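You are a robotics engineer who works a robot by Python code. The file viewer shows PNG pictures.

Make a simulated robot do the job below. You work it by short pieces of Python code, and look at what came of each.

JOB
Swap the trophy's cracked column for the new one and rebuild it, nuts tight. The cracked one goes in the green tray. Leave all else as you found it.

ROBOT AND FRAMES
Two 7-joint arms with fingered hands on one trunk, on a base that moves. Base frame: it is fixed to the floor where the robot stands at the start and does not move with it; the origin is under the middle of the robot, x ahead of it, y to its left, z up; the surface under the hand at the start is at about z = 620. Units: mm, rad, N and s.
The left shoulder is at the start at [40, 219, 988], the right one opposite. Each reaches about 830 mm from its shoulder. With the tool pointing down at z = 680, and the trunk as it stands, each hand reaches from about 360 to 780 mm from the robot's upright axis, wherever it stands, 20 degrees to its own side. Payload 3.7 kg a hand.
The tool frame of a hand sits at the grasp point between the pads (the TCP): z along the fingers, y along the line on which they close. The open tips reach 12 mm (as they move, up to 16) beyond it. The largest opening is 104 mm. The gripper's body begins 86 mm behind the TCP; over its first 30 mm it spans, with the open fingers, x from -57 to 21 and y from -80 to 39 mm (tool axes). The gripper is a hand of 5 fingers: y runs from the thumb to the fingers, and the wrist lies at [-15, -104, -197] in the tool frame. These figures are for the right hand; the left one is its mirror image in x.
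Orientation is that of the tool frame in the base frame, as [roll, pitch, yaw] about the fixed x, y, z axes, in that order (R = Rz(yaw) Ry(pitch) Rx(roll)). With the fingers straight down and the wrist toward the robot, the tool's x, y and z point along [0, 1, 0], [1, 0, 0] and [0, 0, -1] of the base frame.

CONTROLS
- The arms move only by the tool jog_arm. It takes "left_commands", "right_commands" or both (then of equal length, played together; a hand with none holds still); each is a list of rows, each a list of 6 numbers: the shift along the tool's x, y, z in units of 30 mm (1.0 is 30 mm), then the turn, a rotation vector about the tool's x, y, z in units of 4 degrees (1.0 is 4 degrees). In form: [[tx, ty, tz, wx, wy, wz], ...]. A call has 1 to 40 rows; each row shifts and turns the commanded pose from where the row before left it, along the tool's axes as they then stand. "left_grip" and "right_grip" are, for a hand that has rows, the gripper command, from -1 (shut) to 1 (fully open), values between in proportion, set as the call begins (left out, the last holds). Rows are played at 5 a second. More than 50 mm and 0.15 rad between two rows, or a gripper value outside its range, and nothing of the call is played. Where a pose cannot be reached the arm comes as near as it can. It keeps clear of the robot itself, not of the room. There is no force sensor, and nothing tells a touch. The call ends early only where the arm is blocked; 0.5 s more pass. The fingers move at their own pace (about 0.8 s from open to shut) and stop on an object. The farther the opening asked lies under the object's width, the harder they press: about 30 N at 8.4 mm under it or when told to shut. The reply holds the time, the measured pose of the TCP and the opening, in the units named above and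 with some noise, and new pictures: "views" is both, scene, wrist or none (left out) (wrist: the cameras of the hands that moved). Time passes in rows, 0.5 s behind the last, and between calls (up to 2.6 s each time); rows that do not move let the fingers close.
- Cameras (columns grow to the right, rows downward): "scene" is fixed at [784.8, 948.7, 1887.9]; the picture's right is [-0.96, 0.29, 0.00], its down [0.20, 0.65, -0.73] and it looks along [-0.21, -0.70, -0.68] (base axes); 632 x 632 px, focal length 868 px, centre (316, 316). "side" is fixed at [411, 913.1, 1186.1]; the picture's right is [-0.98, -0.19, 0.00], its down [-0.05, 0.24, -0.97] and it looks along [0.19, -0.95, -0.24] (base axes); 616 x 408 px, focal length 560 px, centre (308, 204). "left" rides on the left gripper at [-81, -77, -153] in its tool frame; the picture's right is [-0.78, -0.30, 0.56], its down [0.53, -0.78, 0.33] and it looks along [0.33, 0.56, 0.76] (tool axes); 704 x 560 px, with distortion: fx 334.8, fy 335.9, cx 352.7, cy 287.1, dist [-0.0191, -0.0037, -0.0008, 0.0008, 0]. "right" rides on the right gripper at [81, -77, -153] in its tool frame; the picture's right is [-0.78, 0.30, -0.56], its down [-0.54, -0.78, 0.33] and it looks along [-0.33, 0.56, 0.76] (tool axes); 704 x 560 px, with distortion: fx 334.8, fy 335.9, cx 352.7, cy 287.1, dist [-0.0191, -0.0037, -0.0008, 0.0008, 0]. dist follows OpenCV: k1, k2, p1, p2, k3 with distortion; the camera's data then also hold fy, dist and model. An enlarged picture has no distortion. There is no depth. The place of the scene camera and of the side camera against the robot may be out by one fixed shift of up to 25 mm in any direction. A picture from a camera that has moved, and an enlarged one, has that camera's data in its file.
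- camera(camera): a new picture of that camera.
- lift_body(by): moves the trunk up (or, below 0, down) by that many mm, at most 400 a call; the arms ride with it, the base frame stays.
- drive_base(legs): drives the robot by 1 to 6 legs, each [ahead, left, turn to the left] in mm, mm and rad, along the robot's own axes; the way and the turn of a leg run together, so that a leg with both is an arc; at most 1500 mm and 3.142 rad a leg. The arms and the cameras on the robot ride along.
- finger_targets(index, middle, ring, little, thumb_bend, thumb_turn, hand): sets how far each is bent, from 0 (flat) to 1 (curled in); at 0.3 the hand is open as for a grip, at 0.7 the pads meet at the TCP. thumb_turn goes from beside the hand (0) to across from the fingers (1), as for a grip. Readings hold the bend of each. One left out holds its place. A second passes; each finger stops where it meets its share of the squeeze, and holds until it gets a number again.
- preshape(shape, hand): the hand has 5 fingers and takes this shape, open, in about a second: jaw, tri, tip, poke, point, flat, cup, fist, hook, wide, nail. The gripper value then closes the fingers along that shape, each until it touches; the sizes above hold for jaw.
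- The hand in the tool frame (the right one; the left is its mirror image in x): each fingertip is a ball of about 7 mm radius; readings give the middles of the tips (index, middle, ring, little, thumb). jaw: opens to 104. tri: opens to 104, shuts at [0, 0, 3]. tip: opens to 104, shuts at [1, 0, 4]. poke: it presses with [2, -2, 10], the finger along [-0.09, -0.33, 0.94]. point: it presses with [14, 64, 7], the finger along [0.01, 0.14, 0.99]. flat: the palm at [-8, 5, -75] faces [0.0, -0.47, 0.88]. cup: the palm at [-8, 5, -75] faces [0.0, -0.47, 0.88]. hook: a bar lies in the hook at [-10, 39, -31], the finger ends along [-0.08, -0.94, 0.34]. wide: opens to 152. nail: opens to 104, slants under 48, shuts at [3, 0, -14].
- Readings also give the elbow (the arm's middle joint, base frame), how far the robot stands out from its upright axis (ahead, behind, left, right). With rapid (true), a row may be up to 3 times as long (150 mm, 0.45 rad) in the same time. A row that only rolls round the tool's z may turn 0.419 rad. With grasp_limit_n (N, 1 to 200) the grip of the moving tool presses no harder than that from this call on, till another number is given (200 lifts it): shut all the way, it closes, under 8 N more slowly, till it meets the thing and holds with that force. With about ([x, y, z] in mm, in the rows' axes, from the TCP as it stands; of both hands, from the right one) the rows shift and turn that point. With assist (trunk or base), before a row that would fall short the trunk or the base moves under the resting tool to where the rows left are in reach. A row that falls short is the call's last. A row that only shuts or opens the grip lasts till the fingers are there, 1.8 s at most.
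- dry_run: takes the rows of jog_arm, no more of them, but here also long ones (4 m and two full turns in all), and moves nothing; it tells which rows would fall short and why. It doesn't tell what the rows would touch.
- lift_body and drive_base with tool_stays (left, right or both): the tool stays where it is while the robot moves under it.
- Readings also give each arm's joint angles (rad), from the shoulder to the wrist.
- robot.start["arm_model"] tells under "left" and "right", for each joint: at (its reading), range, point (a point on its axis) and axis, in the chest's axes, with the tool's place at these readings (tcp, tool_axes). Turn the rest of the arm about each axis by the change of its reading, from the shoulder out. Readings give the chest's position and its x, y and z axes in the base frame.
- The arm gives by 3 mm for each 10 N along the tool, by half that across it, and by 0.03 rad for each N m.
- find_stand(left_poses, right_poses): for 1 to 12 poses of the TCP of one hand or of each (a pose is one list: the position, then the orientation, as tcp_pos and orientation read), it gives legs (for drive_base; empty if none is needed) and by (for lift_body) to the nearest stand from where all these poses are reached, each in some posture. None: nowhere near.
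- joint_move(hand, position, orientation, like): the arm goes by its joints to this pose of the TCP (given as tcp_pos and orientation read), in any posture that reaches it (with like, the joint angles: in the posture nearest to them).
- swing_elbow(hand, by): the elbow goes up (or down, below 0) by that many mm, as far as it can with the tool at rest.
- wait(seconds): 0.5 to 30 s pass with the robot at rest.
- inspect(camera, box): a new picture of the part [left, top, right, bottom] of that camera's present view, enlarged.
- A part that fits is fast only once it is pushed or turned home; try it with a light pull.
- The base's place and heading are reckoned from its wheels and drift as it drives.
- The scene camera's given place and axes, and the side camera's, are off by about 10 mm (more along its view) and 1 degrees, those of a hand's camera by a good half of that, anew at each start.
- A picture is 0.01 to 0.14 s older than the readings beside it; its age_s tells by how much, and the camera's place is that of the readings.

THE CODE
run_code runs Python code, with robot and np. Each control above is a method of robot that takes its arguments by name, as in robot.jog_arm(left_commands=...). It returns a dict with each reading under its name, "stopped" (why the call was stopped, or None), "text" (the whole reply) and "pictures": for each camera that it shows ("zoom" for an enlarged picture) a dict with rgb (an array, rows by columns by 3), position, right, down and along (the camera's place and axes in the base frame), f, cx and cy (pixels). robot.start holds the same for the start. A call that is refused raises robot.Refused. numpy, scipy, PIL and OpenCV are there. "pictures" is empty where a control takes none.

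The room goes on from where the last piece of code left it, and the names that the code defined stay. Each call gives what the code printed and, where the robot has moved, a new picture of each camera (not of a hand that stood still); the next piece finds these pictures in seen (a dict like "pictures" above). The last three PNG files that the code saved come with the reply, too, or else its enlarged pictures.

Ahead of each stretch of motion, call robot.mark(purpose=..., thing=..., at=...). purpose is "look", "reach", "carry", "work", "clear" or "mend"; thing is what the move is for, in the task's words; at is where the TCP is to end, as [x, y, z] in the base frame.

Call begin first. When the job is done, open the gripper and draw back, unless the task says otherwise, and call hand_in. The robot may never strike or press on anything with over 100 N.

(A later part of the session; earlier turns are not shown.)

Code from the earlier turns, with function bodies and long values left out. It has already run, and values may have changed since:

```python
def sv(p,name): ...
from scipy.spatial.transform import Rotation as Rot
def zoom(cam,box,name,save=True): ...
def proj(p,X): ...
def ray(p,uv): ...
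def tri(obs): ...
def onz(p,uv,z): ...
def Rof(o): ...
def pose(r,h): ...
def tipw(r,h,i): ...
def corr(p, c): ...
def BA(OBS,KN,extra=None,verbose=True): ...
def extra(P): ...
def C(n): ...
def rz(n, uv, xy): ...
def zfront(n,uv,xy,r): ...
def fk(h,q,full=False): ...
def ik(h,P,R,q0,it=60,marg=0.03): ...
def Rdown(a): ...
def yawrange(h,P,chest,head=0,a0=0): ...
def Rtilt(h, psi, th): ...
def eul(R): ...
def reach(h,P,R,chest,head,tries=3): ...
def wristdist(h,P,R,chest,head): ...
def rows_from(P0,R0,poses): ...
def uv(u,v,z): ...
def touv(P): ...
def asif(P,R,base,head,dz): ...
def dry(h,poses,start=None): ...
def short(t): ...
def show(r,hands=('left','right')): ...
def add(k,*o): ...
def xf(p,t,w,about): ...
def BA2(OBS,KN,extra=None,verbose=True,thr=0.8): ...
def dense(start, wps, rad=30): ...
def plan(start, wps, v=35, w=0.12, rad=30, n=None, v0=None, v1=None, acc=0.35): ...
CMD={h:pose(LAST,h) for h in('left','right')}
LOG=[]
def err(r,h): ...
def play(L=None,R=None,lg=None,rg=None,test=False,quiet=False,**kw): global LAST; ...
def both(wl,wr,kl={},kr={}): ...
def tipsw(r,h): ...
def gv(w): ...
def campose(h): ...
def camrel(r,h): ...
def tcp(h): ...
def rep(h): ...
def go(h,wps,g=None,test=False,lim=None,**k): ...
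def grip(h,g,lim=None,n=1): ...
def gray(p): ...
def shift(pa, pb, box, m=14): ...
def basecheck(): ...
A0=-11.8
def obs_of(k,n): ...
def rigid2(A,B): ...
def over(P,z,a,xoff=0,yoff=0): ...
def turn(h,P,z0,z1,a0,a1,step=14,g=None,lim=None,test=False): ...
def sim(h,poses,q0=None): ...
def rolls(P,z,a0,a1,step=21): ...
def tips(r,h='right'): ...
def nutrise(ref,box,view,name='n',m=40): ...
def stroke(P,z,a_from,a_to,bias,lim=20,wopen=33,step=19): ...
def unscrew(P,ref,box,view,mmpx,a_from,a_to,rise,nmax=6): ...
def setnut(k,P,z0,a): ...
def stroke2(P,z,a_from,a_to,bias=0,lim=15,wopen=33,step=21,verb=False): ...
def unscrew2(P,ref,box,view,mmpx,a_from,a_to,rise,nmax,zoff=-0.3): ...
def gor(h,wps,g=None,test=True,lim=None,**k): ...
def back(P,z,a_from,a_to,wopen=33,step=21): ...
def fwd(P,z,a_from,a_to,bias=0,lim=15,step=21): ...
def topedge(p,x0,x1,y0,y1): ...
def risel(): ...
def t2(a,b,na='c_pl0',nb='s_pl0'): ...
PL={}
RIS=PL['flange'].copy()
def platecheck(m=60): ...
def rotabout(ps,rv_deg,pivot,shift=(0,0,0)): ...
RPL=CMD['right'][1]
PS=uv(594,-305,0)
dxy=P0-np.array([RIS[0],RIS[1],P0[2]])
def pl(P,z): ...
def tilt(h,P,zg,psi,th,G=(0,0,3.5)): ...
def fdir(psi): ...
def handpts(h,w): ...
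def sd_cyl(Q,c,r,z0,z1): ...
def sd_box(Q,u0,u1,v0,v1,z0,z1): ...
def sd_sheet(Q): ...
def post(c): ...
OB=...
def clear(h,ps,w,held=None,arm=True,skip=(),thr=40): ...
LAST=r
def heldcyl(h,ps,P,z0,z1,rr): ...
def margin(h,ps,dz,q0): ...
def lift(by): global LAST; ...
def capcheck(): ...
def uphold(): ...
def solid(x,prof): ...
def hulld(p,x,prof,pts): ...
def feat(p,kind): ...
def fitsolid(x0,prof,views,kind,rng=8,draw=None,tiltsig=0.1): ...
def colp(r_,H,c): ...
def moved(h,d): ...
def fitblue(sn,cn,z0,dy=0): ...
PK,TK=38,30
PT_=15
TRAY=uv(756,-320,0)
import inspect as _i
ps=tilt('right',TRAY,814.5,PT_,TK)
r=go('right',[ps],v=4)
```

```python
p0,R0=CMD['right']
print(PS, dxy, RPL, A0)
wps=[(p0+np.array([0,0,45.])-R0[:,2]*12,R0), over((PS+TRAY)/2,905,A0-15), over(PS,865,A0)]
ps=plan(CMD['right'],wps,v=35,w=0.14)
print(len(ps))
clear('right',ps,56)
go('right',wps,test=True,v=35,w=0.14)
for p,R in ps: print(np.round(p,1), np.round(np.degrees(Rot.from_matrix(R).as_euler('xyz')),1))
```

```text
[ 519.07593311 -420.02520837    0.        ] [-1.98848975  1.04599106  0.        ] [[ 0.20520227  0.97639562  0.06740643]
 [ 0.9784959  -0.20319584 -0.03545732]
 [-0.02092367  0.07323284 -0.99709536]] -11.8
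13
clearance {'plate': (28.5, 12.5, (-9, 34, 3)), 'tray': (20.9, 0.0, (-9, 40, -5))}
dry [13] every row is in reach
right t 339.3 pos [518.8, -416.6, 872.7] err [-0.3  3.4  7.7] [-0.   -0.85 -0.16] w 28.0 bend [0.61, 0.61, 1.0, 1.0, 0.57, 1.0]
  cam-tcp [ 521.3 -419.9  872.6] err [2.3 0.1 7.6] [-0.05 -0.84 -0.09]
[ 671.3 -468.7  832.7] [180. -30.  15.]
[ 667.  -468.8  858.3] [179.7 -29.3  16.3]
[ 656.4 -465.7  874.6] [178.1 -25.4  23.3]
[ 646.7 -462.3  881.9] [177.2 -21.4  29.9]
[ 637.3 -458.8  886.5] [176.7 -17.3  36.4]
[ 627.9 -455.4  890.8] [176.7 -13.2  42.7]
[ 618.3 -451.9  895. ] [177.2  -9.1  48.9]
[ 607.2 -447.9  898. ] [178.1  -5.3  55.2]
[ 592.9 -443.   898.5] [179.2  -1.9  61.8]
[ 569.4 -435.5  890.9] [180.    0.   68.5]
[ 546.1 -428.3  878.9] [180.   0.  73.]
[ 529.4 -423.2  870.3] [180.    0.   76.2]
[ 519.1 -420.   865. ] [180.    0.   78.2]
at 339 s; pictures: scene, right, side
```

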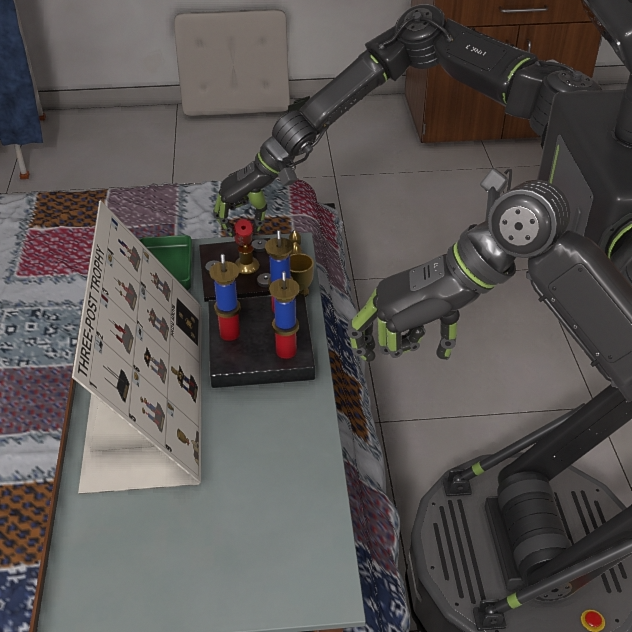

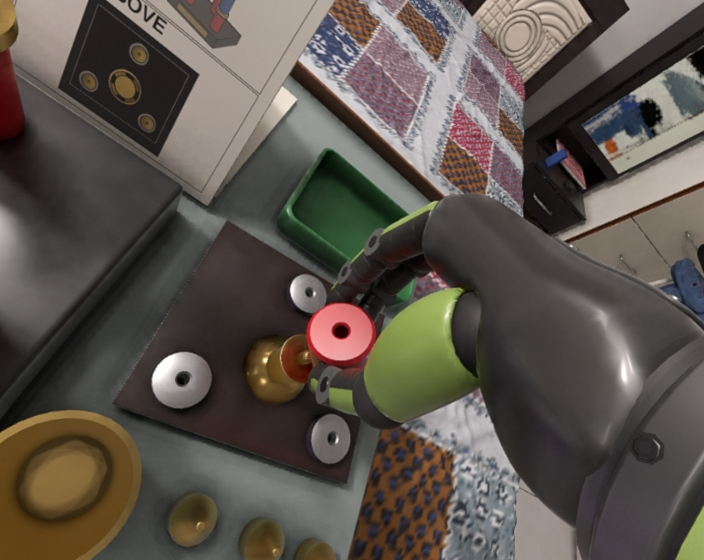

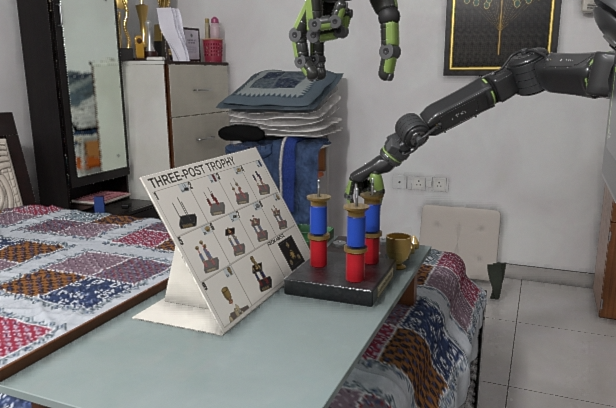

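```python
z=zoom('scene',[195,185,315,305],'c_oops')
z=zoom('right',[100,200,450,500],'h_oops')
z=zoom('side',[320,150,440,270],'s_oops')
print(LAST['stopped'], LAST['right_fingertips'], LAST['right_grip_width'])
```

```text
None [[8.7, 19.3, 4.2], [-8.4, 19.4, 3.4], [-25.5, -5.4, -65.2], [-37.0, -5.5, -70.3], [-0.1, -24.8, 3.4]] 28.0
at 339 s; pictures: c_oops.png, h_oops.png, s_oops.png
```

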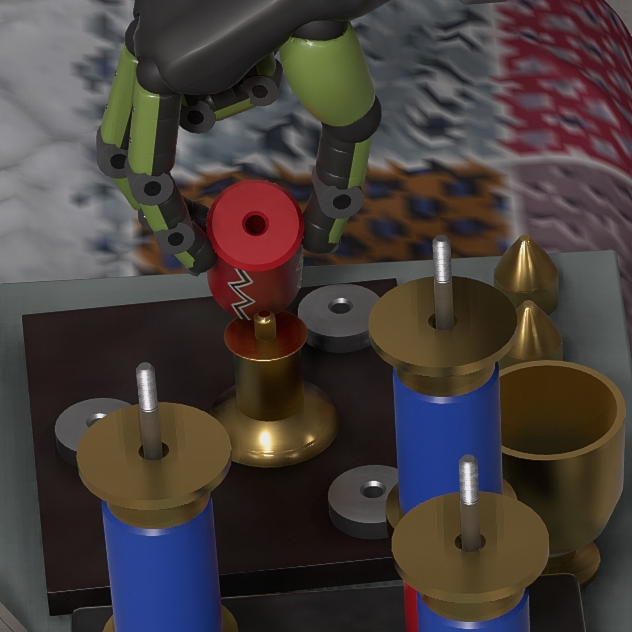

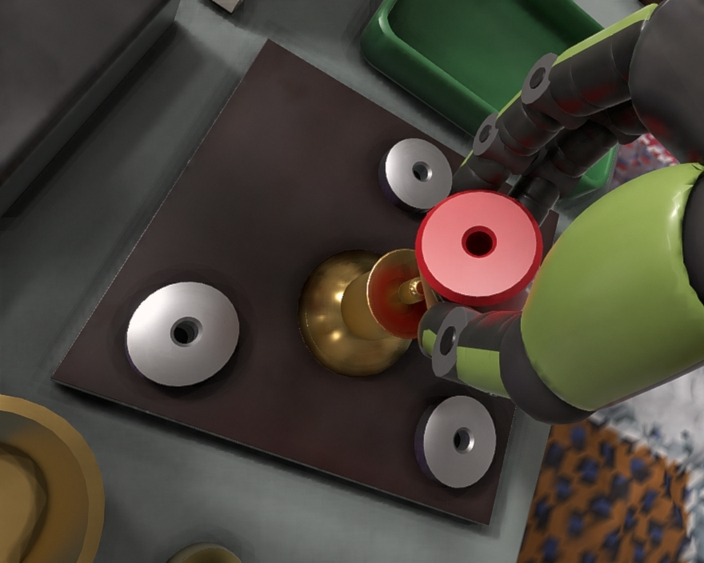

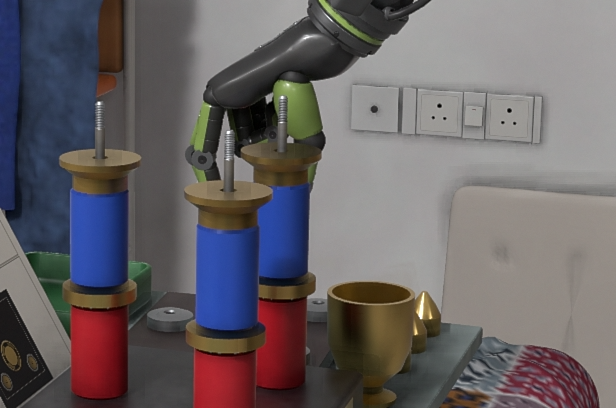

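```python
pT=tilt('right',TRAY,815.5,PT_,TK)
wps=[over(PS,905,A0), over((PS+TRAY)/2,912,A0-15), (pT[0]+np.array([0,0,55.]),pT[1]), (pT[0]+np.array([0,0,8.]),pT[1])]
ps=plan(CMD['right'],wps,v=32,w=0.14,v1=6)+[(pT[0]+np.array([0,0,3.5]),pT[1]),pT]
clear('right',ps,30)
for p,R in ps: print(np.round(p,1), np.round(np.degrees(Rot.from_matrix(R).as_euler('xyz')),1))
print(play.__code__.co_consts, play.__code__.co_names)
```

```text
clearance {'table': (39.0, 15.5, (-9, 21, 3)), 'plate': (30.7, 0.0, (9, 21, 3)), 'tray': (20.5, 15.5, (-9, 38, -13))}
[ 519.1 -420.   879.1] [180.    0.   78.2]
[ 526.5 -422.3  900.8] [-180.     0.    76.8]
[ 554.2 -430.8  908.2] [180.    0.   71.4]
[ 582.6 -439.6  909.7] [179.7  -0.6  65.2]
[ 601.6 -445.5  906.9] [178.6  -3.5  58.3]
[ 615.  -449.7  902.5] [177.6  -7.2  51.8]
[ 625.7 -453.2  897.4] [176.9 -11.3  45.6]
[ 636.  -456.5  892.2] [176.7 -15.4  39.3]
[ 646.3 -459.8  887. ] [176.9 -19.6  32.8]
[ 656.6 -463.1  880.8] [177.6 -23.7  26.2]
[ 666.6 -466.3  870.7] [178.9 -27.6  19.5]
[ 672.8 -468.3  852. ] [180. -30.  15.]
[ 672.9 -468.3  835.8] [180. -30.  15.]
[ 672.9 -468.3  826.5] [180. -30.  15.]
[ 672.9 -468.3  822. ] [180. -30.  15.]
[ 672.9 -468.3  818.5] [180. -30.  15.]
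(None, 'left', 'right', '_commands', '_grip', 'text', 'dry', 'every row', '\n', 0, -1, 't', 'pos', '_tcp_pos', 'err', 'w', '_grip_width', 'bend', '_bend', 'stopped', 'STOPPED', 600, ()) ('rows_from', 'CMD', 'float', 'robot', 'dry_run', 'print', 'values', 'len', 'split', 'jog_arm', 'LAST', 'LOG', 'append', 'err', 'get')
at 339 s; pictures: none, as the robot has not moved
```

```python
robot.mark(purpose='mend',thing='cracked column',at=[float(x) for x in pT[0]])
r=play(R=ps,test=True)
rep('right')
z=zoom('scene',[125,200,225,300],'c_tray2')
z=zoom('right',[230,230,450,450],'h_tray2')
```

```text
dry [16] every row is in reach
  cam-tcp [ 521.3 -419.9  872.6] err [2.3 0.1 7.6] [-0.05 -0.84 -0.09]
at 339 s; pictures: scene, side, c_tray2.png, h_tray2.png
```

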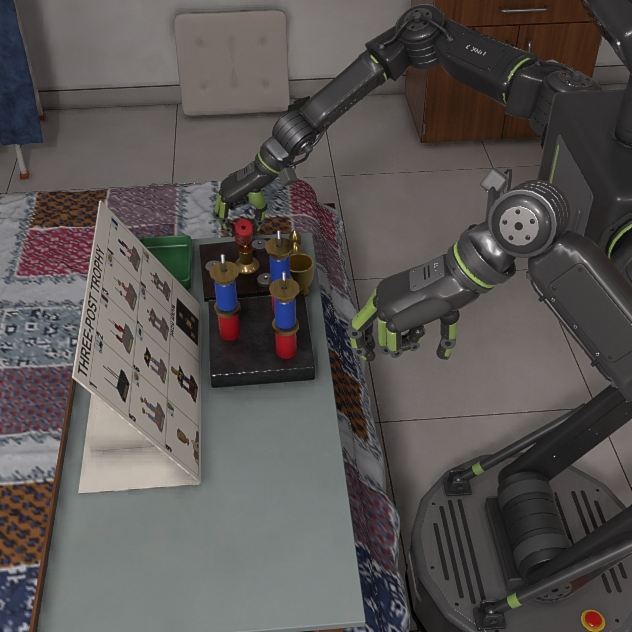

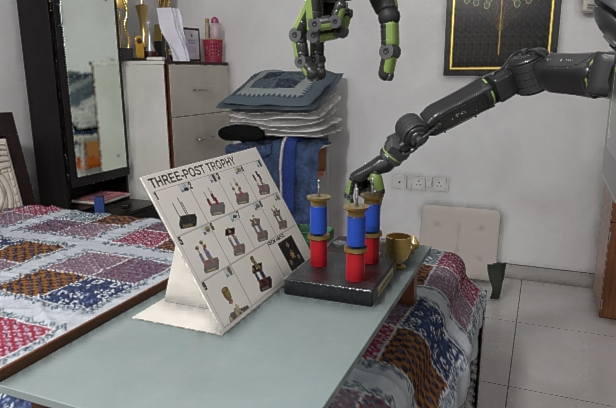

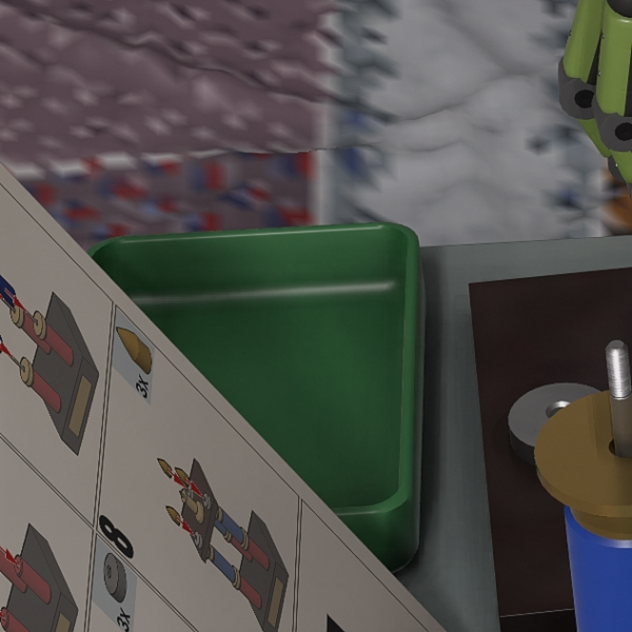

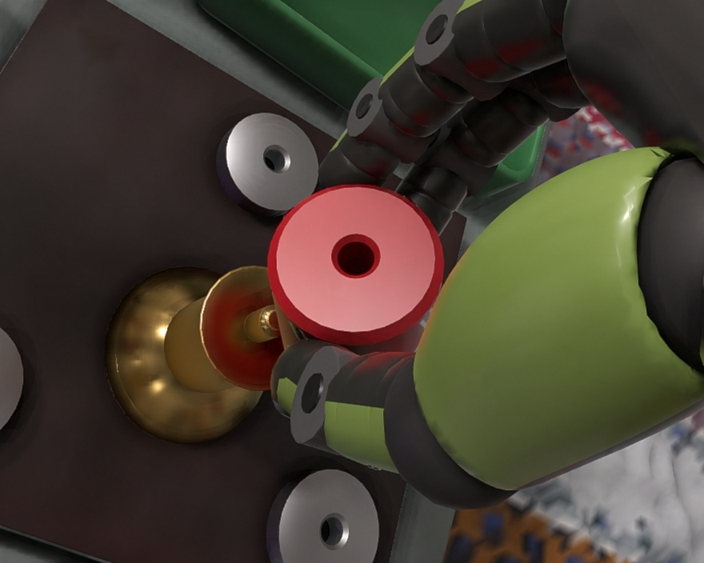

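```python
r=play(R=ps)
rep('right')
z=zoom('scene',[125,200,225,300],'c_tray2')
z=zoom('right',[230,230,450,450],'h_tray2')
```

```text
right t 342.9 pos [672.2, -467.9, 821.5] err [-0.7  0.4  3. ] [ 0.21  0.09 -0.32] w 27.2 bend [0.6, 0.61, 1.0, 1.0, 0.57, 1.0]
  cam-tcp [ 673.2 -469.4  820.6] err [ 0.3 -1.1  2.1] [ 0.29  0.04 -0.36]
at 343 s; pictures: scene, right, side, c_tray2.png, h_tray2.png
```

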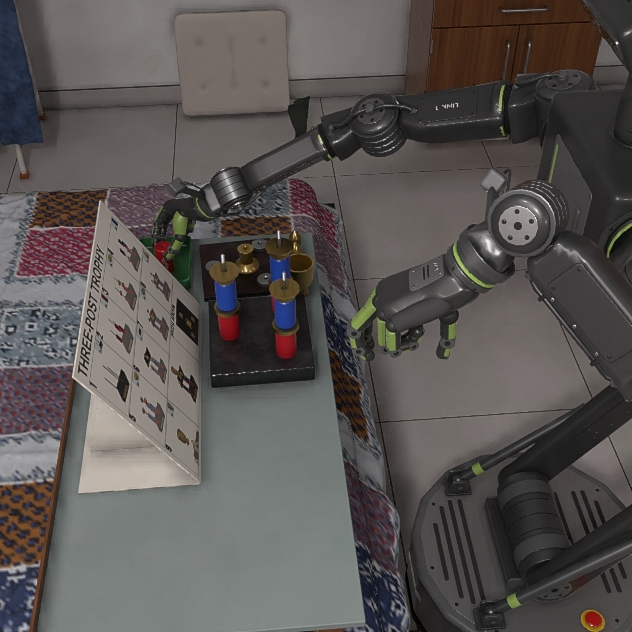

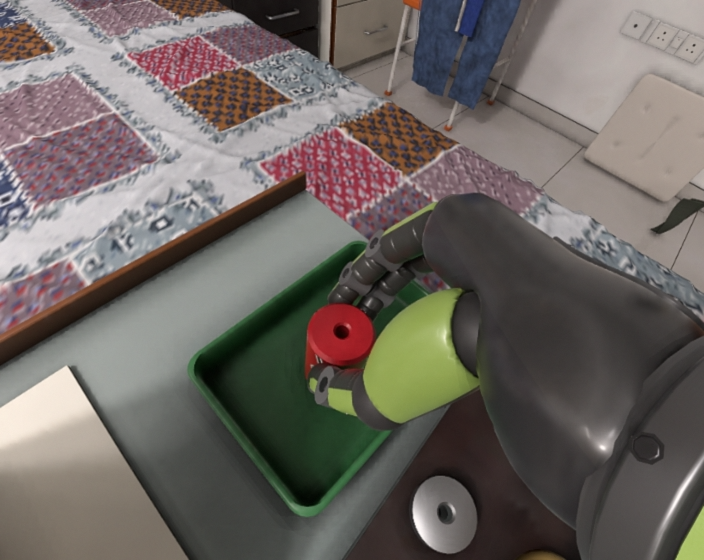

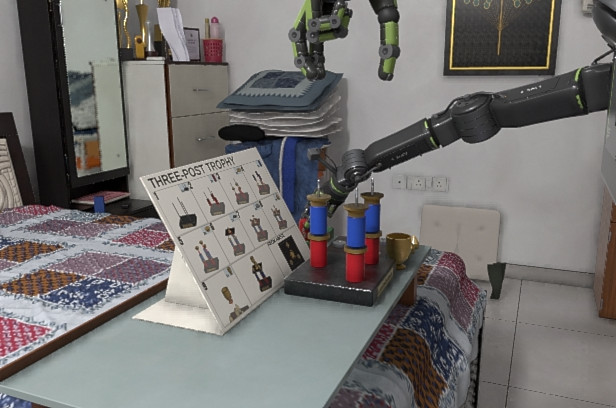

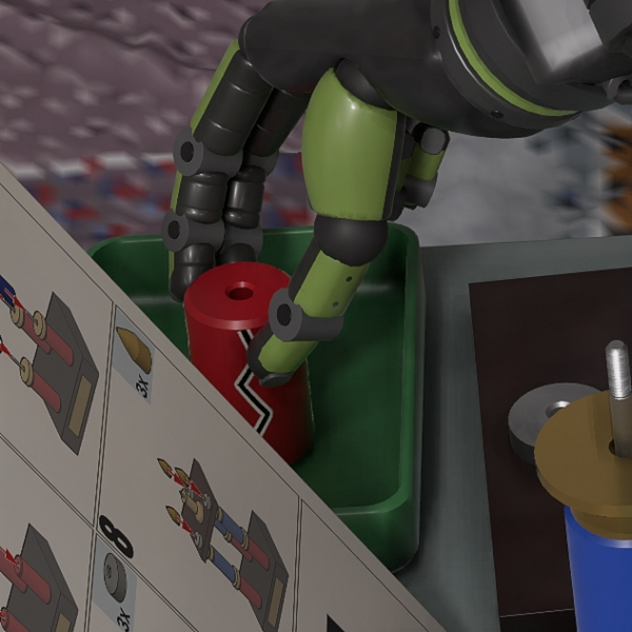

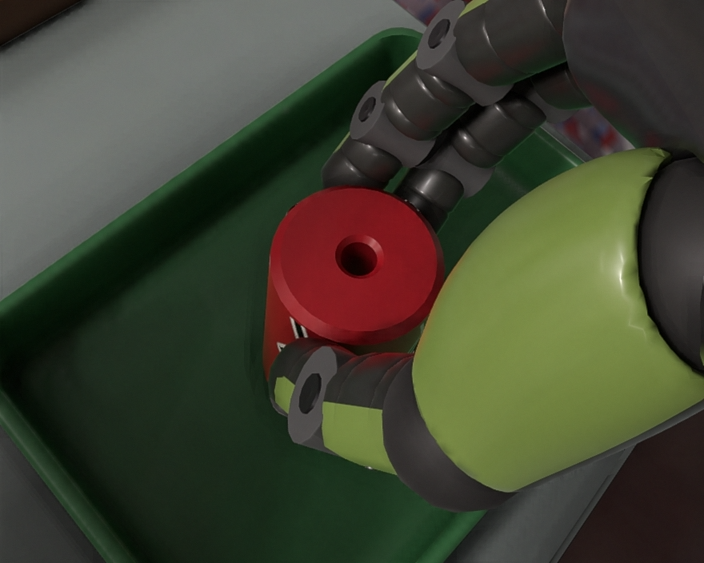

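```python
p0,R0=CMD['right']
robot.mark(purpose='clear',thing='cracked column',at=[float(x) for x in p0+np.array([0,0,50.])])
r=grip('right',gv(56))
print(r['right_grip_width'])
if r['right_grip_width']>50:
    wps=[(p0+np.array([0,0,45.])-R0[:,2]*12,R0), over((PS+TRAY)/2,900,A0-15), over(PS+dxy,850,A0)]
    robot.mark(purpose='reach',thing='top plate',at=[float(x) for x in wps[-1][0]])
    r=go('right',wps,v=35,w=0.14)
    z=zoom('scene',[125,200,225,300],'c_tray3')
    z=zoom('scene',[195,185,315,305],'c_pl_pick')
    z=zoom('right',[100,150,450,500],'h_pl_pick')
```

```text
right t 344.4 pos [671.6, -468.7, 818.5] err [-1.3 -0.4 -0. ] [ 0.12  0.07 -0.32] w 57.0 bend [0.48, 0.48, 0.96, 0.96, 0.47, 1.0]
  cam-tcp [ 672.3 -469.7  819.9] err [-0.6 -1.5  1.4] [ 0.21  0.23 -0.31]
  tips [[7.9, 35.2, 4.0], [-9.4, 35.2, 3.4], [0.5, -35.9, 2.9]]
57.0
right t 348.1 pos [517.1, -418.6, 851.6] err [0.  0.4 1.6] [-0.05  0.05 -0.34] w 57.0 bend [0.48, 0.48, 0.95, 0.96, 0.47, 1.0]
  cam-tcp [ 516.4 -418.4  851.5] err [-0.7  0.5  1.5] [ 0.05  0.09 -0.49]
at 348 s; pictures: scene, right, side, c_tray3.png, c_pl_pick.png, h_pl_pick.png
```

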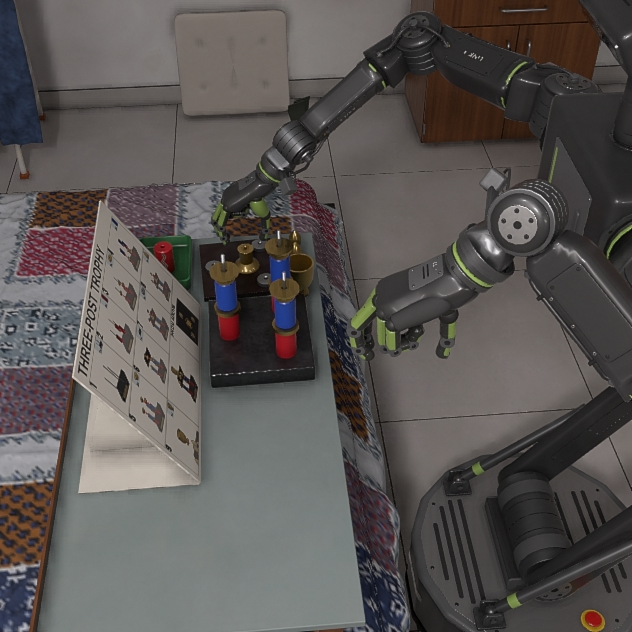

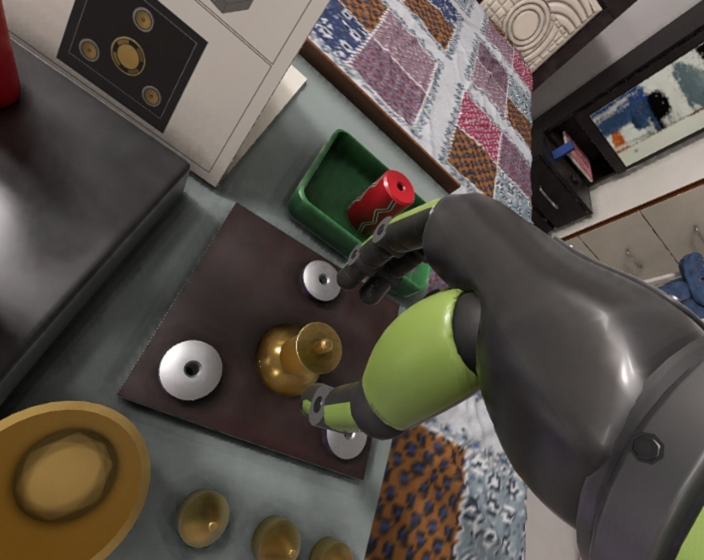

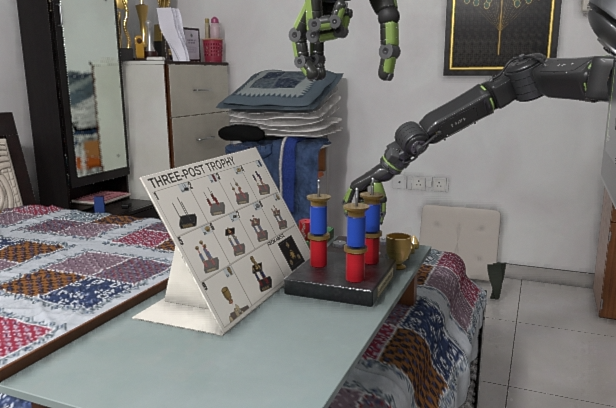

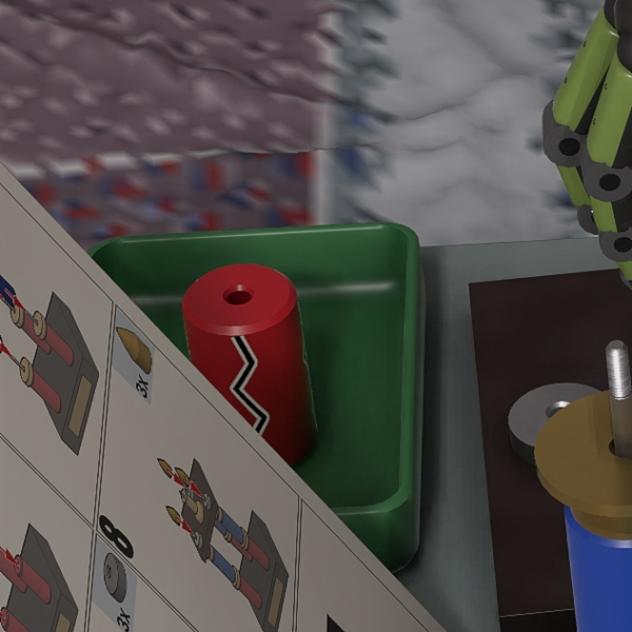

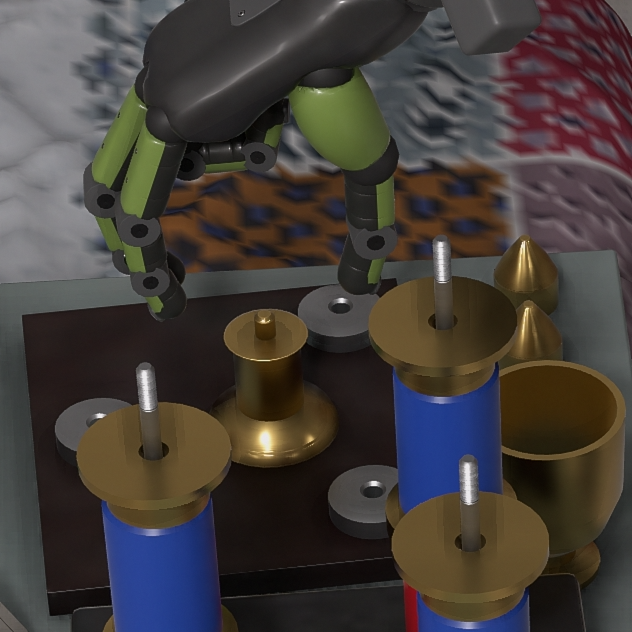

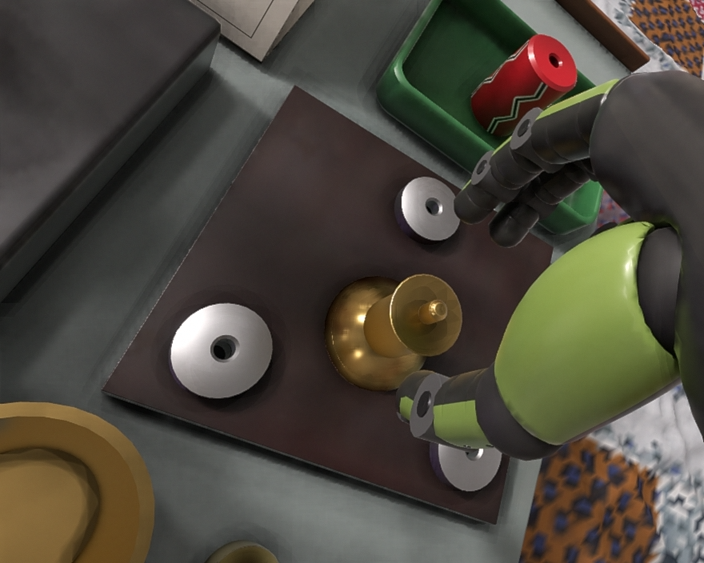

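```python
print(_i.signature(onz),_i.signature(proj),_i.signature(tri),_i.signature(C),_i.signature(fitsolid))
c=C('h_pl_pick')
M={}
for n,px,zz in [('fl',(295,87),776.5),('nl',(104,391),776.5),('nr',(497,523),776.5),('w_l',(225,347),784.7),('w_f',(434,206),784.7),('flange',(426,315),821),('stud',(437,311),830)]:
    M[n]=onz(c,px,zz) if onz.__code__.co_argcount==3 else onz(c,*px,zz)
    print(n,np.round(M[n],1), np.round(M[n]-PL[n],1))
z=zoom('right',[150,325,240,415],'h_wl')
z=zoom('right',[280,240,360,320],'h_wf')
z=zoom('right',[250,305,350,405],'h_ri')
```

```text
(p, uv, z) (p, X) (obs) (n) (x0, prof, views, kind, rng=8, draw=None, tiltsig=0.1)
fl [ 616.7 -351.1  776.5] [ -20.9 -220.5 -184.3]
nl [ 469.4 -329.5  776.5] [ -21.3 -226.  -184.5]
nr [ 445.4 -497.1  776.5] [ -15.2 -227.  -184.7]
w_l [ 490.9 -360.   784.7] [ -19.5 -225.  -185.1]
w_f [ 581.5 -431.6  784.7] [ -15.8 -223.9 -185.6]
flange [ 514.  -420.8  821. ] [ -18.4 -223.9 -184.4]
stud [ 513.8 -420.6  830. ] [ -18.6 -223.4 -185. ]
at 348 s; pictures: h_wl.png, h_wf.png, h_ri.png
```

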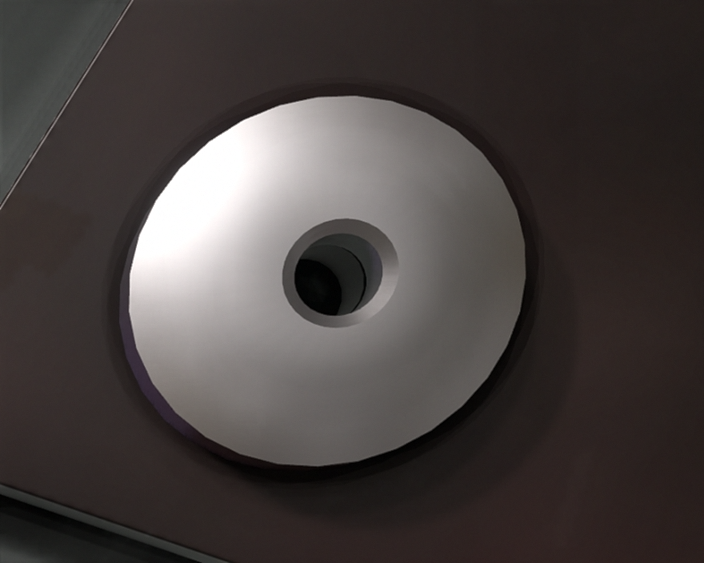

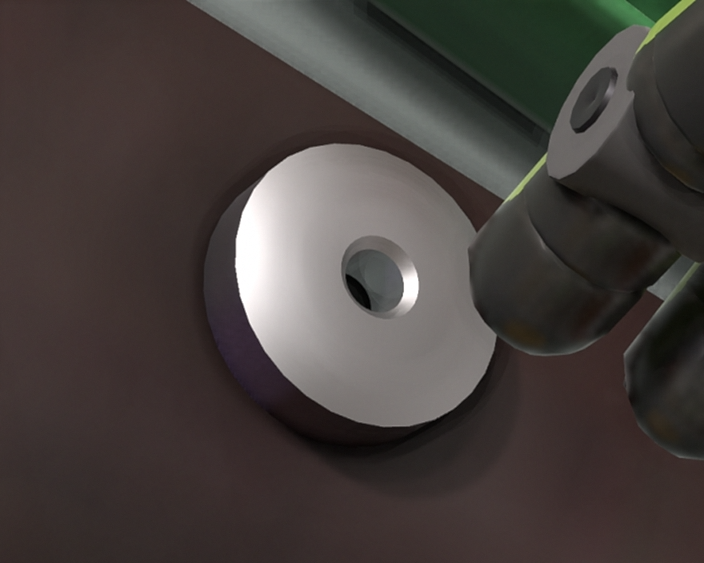

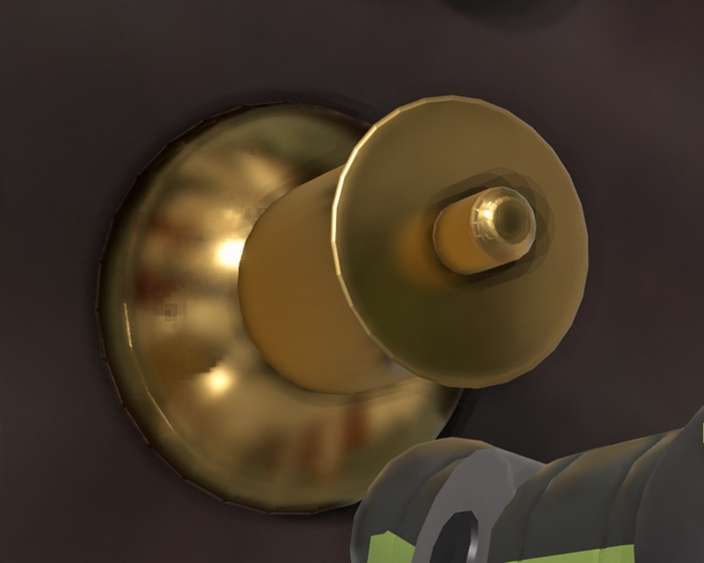

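```python
print(len(LOG), type(LOG[-1]))
e=LOG[-1]
print({k:v for k,v in e.items() if k not in('text','pictures')} if isinstance(e,dict) else [type(x) for x in e])
```

```text
121 <class 'tuple'>
[<class 'str'>, <class 'tuple'>, <class 'dict'>]
at 348 s; pictures: none, as the robot has not moved
```

```python
for i,(h,cm,r) in enumerate(LOG):
    if h=='right' and 60<i<100:
        p,R=cm
        print(i,h,round(r['t'],1),np.round(p,1),np.round(np.degrees(Rot.from_matrix(R).as_euler('xyz')),1),'meas',r['right_tcp_pos'],'w',r['right_grip_width'],[r['right_fingertips'][k] for k in (0,1,4)])
```

```text
61 right 177.8 [ 510.4 -135.4  980.5] [180.   0. 142.] meas [509.9, -134.9, 981.8] w 34.7 [[8.9, 23.4, 4.3], [-7.9, 24.3, 3.9], [-0.3, -24.4, 2.9]]
62 right 181.6 [ 510.4 -135.4  980.5] [180.   0. -22.] meas [511.8, -134.1, 982.0] w 15.2 [[9.2, 10.7, 2.8], [-9.5, 11.0, 3.1], [3.7, -13.9, 2.3]]
63 right 185.4 [ 510.4 -135.4  981.5] [180.   0. 142.] meas [511.5, -134.4, 982.0] w 31.7 [[8.9, 22.7, 4.5], [-9.4, 22.6, 4.8], [-0.1, -24.9, 3.0]]
64 right 190.0 [ 510.4 -135.4  981.5] [180.   0. -22.] meas [510.5, -134.4, 983.9] w 18.1 [[9.8, 15.1, 3.6], [-9.2, 15.7, 4.3], [1.3, -17.2, 2.5]]
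65 right 194.0 [ 510.4 -135.4  982. ] [180.   0. 142.] meas [510.1, -133.7, 982.9] w 32.7 [[9.0, 23.5, 3.8], [-9.1, 24.5, 4.1], [-0.4, -25.2, 2.4]]
66 right 198.6 [ 510.4 -135.4  982. ] [180.   0. -22.] meas [511.3, -134.4, 982.6] w 18.6 [[8.8, 16.0, 2.3], [-9.7, 14.8, 4.0], [-0.1, -17.3, 2.4]]
67 right 202.3 [ 510.4 -135.4  982. ] [180.   0. 142.] meas [508.4, -134.6, 982.2] w 32.3 [[9.4, 23.4, 4.1], [-9.0, 23.5, 3.8], [-0.2, -24.8, 3.3]]
68 right 207.2 [ 510.4 -135.4  982. ] [180.   0. -22.] meas [509.3, -133.7, 983.7] w 18.8 [[9.8, 15.0, 4.0], [-8.4, 15.3, 3.1], [0.6, -16.5, 3.2]]
69 right 211.3 [ 510.4 -135.4  982.5] [180.   0. 138.] meas [509.1, -133.9, 983.7] w 33.4 [[8.8, 24.2, 3.9], [-8.8, 22.3, 3.9], [-0.3, -24.9, 1.9]]
70 right 216.5 [ 510.4 -135.4  987. ] [180.   0. -20.] meas [511.9, -133.2, 986.4] w 17.3 [[9.7, 15.1, 4.4], [-9.2, 14.4, 3.7], [-0.8, -18.0, 3.3]]
71 right 221.5 [ 400.1 -481.   775.2] [180.    0.   78.2] meas [396.9, -481.2, 776.8] w 17.4 [[8.7, 13.9, 4.2], [-9.2, 14.4, 3.7], [-0.2, -18.6, 2.6]]
72 right 223.7 [ 400.1 -481.   775.2] [180.    0.   78.2] meas [398.9, -480.9, 777.5] w 45.6 [[7.9, 30.3, 4.1], [-9.0, 30.2, 3.4], [-1.1, -30.9, 3.6]]
73 right 228.3 [ 532.4 -196.9  983.5] [180.    0.   78.2] meas [533.2, -195.2, 985.5] w 45.7 [[7.9, 30.3, 4.1], [-9.0, 30.2, 3.4], [-1.1, -30.9, 3.6]]
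74 right 230.2 [ 532.4 -196.9  983.5] [180.    0.   78.2] meas [533.4, -195.1, 985.9] w 16.6 [[7.3, 12.9, 4.4], [-9.3, 14.1, 2.9], [0.1, -16.4, 3.7]]
75 right 231.3 [ 532.4 -196.9  992.5] [180.    0.   78.2] meas [532.2, -196.9, 993.0] w 14.8 [[9.9, 13.9, 4.1], [-8.7, 15.3, 3.8], [0.9, -14.8, 1.3]]
76 right 232.4 [ 530.4 -195.9  995.4] [175.8   1.2  78.2] meas [529.5, -195.8, 994.8] w 14.8 [[9.5, 13.1, 4.4], [-9.5, 15.3, 4.0], [0.1, -15.5, 2.0]]
77 right 233.8 [ 530.4 -195.9 1025.4] [175.8   1.2  78.2] meas [530.9, -194.8, 1025.4] w 14.7 [[8.6, 12.5, 3.6], [-7.7, 15.7, 4.4], [0.1, -15.5, 2.0]]
78 right 239.0 [ 517.1 -419.   812. ] [175.8   1.2  78.2] meas [516.5, -419.6, 812.2] w 14.8 [[9.4, 11.7, 3.1], [-10.1, 13.8, 4.6], [-0.3, -16.3, 2.3]]
79 right 240.3 [ 517.1 -419.   798. ] [175.8   1.2  78.2] meas [516.1, -418.8, 799.3] w 14.3 [[9.4, 11.7, 3.1], [-8.1, 15.2, 4.0], [-0.9, -16.3, 3.0]]
80 right 241.8 [ 517.1 -419.   798. ] [175.8   1.2  78.2] meas [516.0, -418.5, 799.0] w 48.1 [[8.8, 30.9, 4.1], [-9.8, 31.2, 3.6], [-0.1, -31.7, 2.3]]
81 right 246.7 [ 508.8 -135.1  912.9] [180. -35.  10.] meas [508.7, -135.3, 913.9] w 66.2 [[8.6, 40.7, 4.2], [-9.0, 40.2, 4.3], [-0.1, -41.8, 3.0]]
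82 right 248.6 [ 508.8 -135.1  912.9] [180. -35.  10.] meas [508.8, -135.4, 913.9] w 30.4 [[7.7, 21.0, 4.0], [-9.1, 21.7, 4.0], [0.1, -24.1, 2.2]]
83 right 249.9 [ 508.8 -135.1  937.9] [180. -35.  10.] meas [508.7, -134.9, 939.6] w 28.7 [[9.3, 19.9, 4.4], [-9.1, 21.7, 4.0], [0.1, -24.1, 2.2]]
84 right 252.0 [ 508.8 -135.1 1034.9] [180. -35.  10.] meas [508.3, -133.9, 1036.6] w 28.7 [[9.3, 19.9, 4.4], [-9.1, 21.7, 4.0], [0.8, -23.7, 3.5]]
85 right 256.9 [ 408.8 -383.  1142.9] [180. -35.  30.] meas [407.4, -383.0, 1144.2] w 28.4 [[9.3, 19.9, 4.4], [-9.1, 21.7, 4.0], [0.0, -24.4, 2.9]]
87 right 264.7 [ 408.8 -383.   942.9] [180. -35.  30.] meas [407.9, -384.0, 943.3] w 29.8 [[8.4, 20.7, 4.3], [-9.1, 21.7, 4.0], [0.0, -24.4, 2.9]]
at 348 s; pictures: none, as the robot has not moved
```

```python
z=zoom('scene',[227,237,267,277],'c_ri')
cs=C('c_pl_pick')
for n,px,zz in [('flange',(265.5,334),821),('stud',(265,316),830),('w_l',(372,490),784.7),('w_r',(341,305),784.7),('fr',(22,315),776.5),('fl',(48,593),776.5)]:
    print(n,np.round(onz(cs,px,zz),1))
print('tri flange',tri([(cs,(265.5,334)),(C('h_ri'),(462,241))]))
print('h flange',onz(C('h_ri'),(462,241),821), onz(C('h_ri'),(507,221),830.5))
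print('wl',onz(C('h_wl'),(340,273),784.7),'wf',onz(C('h_wf'),(380,277),784.7))
print(tipsw(LAST,'right'))
```

```text
flange [ 517.4 -419.1  821. ]
stud [ 517.2 -418.5  830. ]
w_l [ 492.5 -360.4  784.7]
w_r [ 475.9 -473.8  784.7]
fr [ 596.3 -515.6  776.5]
fl [ 619.8 -348.3  776.5]
tri flange (array([ 516.00820705, -423.52935757,  816.84714371]), [0.6724275304553454, 0.6724275304553896])
h flange [ 514.06956166 -420.99513032  821.        ] [ 514.51887728 -421.10492468  830.5       ]
wl [ 490.349396   -360.15253508  784.7       ] wf [ 581.03655399 -431.59472603  784.7       ]
[[ 553.2 -418.3  847.6]
 [ 549.5 -435.2  848.2]
 [ 504.7 -441.   907.7]
 [ 501.4 -452.1  913.6]
 [ 482.1 -410.6  848.7]]
at 348 s; pictures: c_ri.png
```

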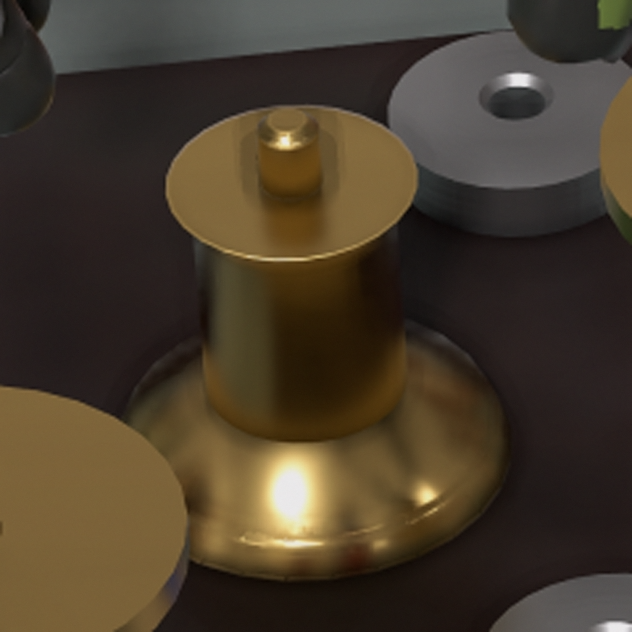

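```python
PS2=np.array([515.7,-420.3,0]); AG=A0+2.0
g=over(PS2,798.0,AG)
robot.mark(purpose='reach',thing='top plate',at=[float(x) for x in g[0]])
r=go('right',[over(PS2,830,AG),g],g=gv(48),v=18,v1=5)
if abs(r['right_tcp_pos'][2]-799)<3.2:
    r=grip('right',-1,lim=22)
z=zoom('scene',[195,185,315,305],'c_pl_g')
z=zoom('right',[100,150,450,500],'h_pl_g')
```

```text
right t 349.5 pos [514.4, -420.5, 798.3] err [-1.3 -0.2  0.3] [-0.04  0.1  -0.33] w 47.9 bend [0.52, 0.51, 0.95, 0.96, 0.51, 1.0]
  cam-tcp [ 515.6 -419.7  798.8] err [-0.1  0.6  0.8] [ 0.07  0.19 -0.38]
right t 351.6 pos [514.6, -420.4, 798.5] err [-1.1 -0.1  0.5] [-0.16  0.06 -0.33] w 17.7 bend [0.63, 0.63, 0.98, 0.99, 0.63, 1.0]
  cam-tcp [ 515.8 -419.6  799. ] err [0.1 0.7 1. ] [ 0.05  0.13 -0.37]
  tips [[7.3, 14.8, 4.2], [-7.7, 15.4, 3.6], [-0.5, -17.6, 3.4]]
at 352 s; pictures: scene, right, side, c_pl_g.png, h_pl_g.png
```

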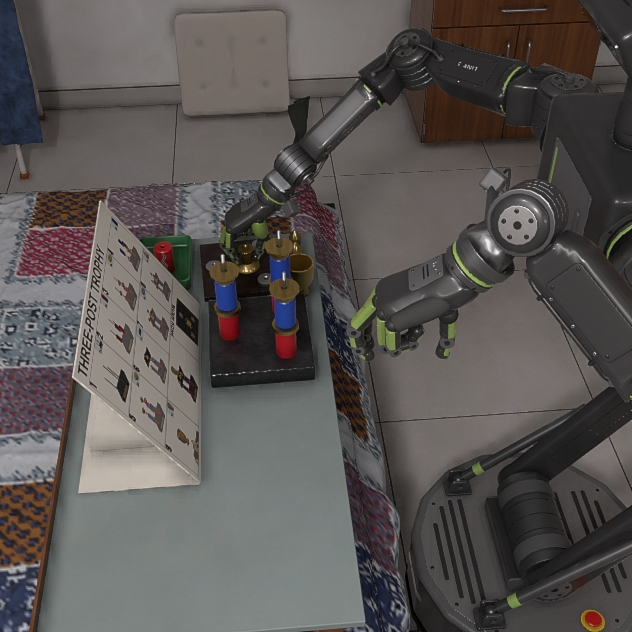

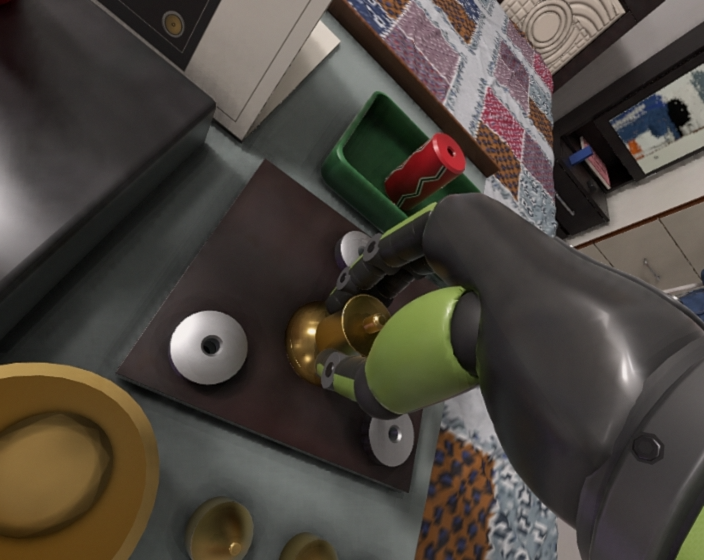

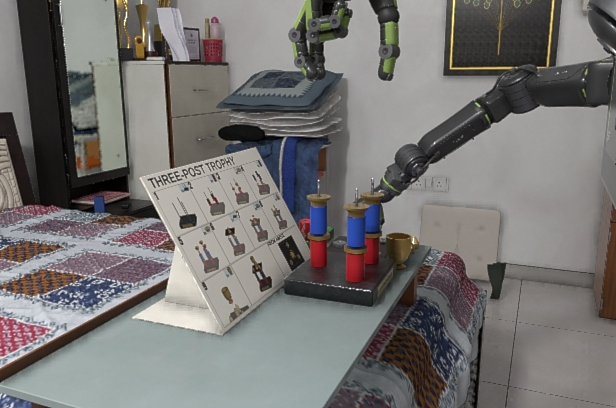

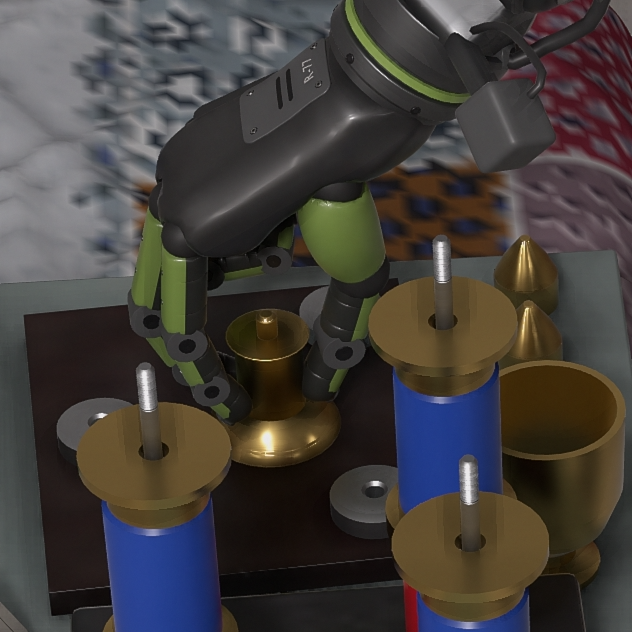

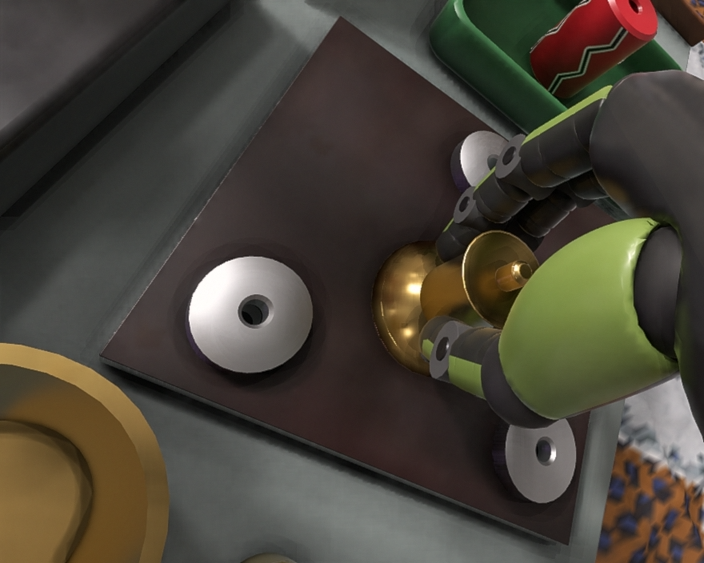

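```python
RZ=lambda d: Rot.from_euler('z',d,degrees=True).as_matrix()
g1=(PS2+dxy+np.array([0,0,812.]), RZ(2.0)@RPL)
g2=(PS2+dxy+np.array([0,0,850.]), RZ(1.5)@RPL)
robot.mark(purpose='carry',thing='top plate',at=[float(x) for x in pl(RIS,984)[0]])
r=go('right',[g1,g2],v=14,w=0.04,acc=0.25,v0=3,rad=5)
z=zoom('scene',[195,185,315,305],'c_pl_l')
z=zoom('right',[100,150,450,500],'h_pl_l')
print(tips(r,'right'))
```

```text
right t 353.6 pos [512.6, -419.8, 851.2] err [-1.1 -0.5  1.2] [-0.02  0.22 -0.42] w 16.2 bend [0.64, 0.63, 1.0, 1.0, 0.63, 1.0]
  cam-tcp [ 513.8 -419.4  851.9] err [ 0.1 -0.2  1.9] [ 0.11  0.2  -0.46]
[[9.2, 15.4, 4.3], [-7.7, 15.4, 3.6], [-0.1, -16.6, 2.7]]
at 354 s; pictures: scene, right, side, c_pl_l.png, h_pl_l.png
```

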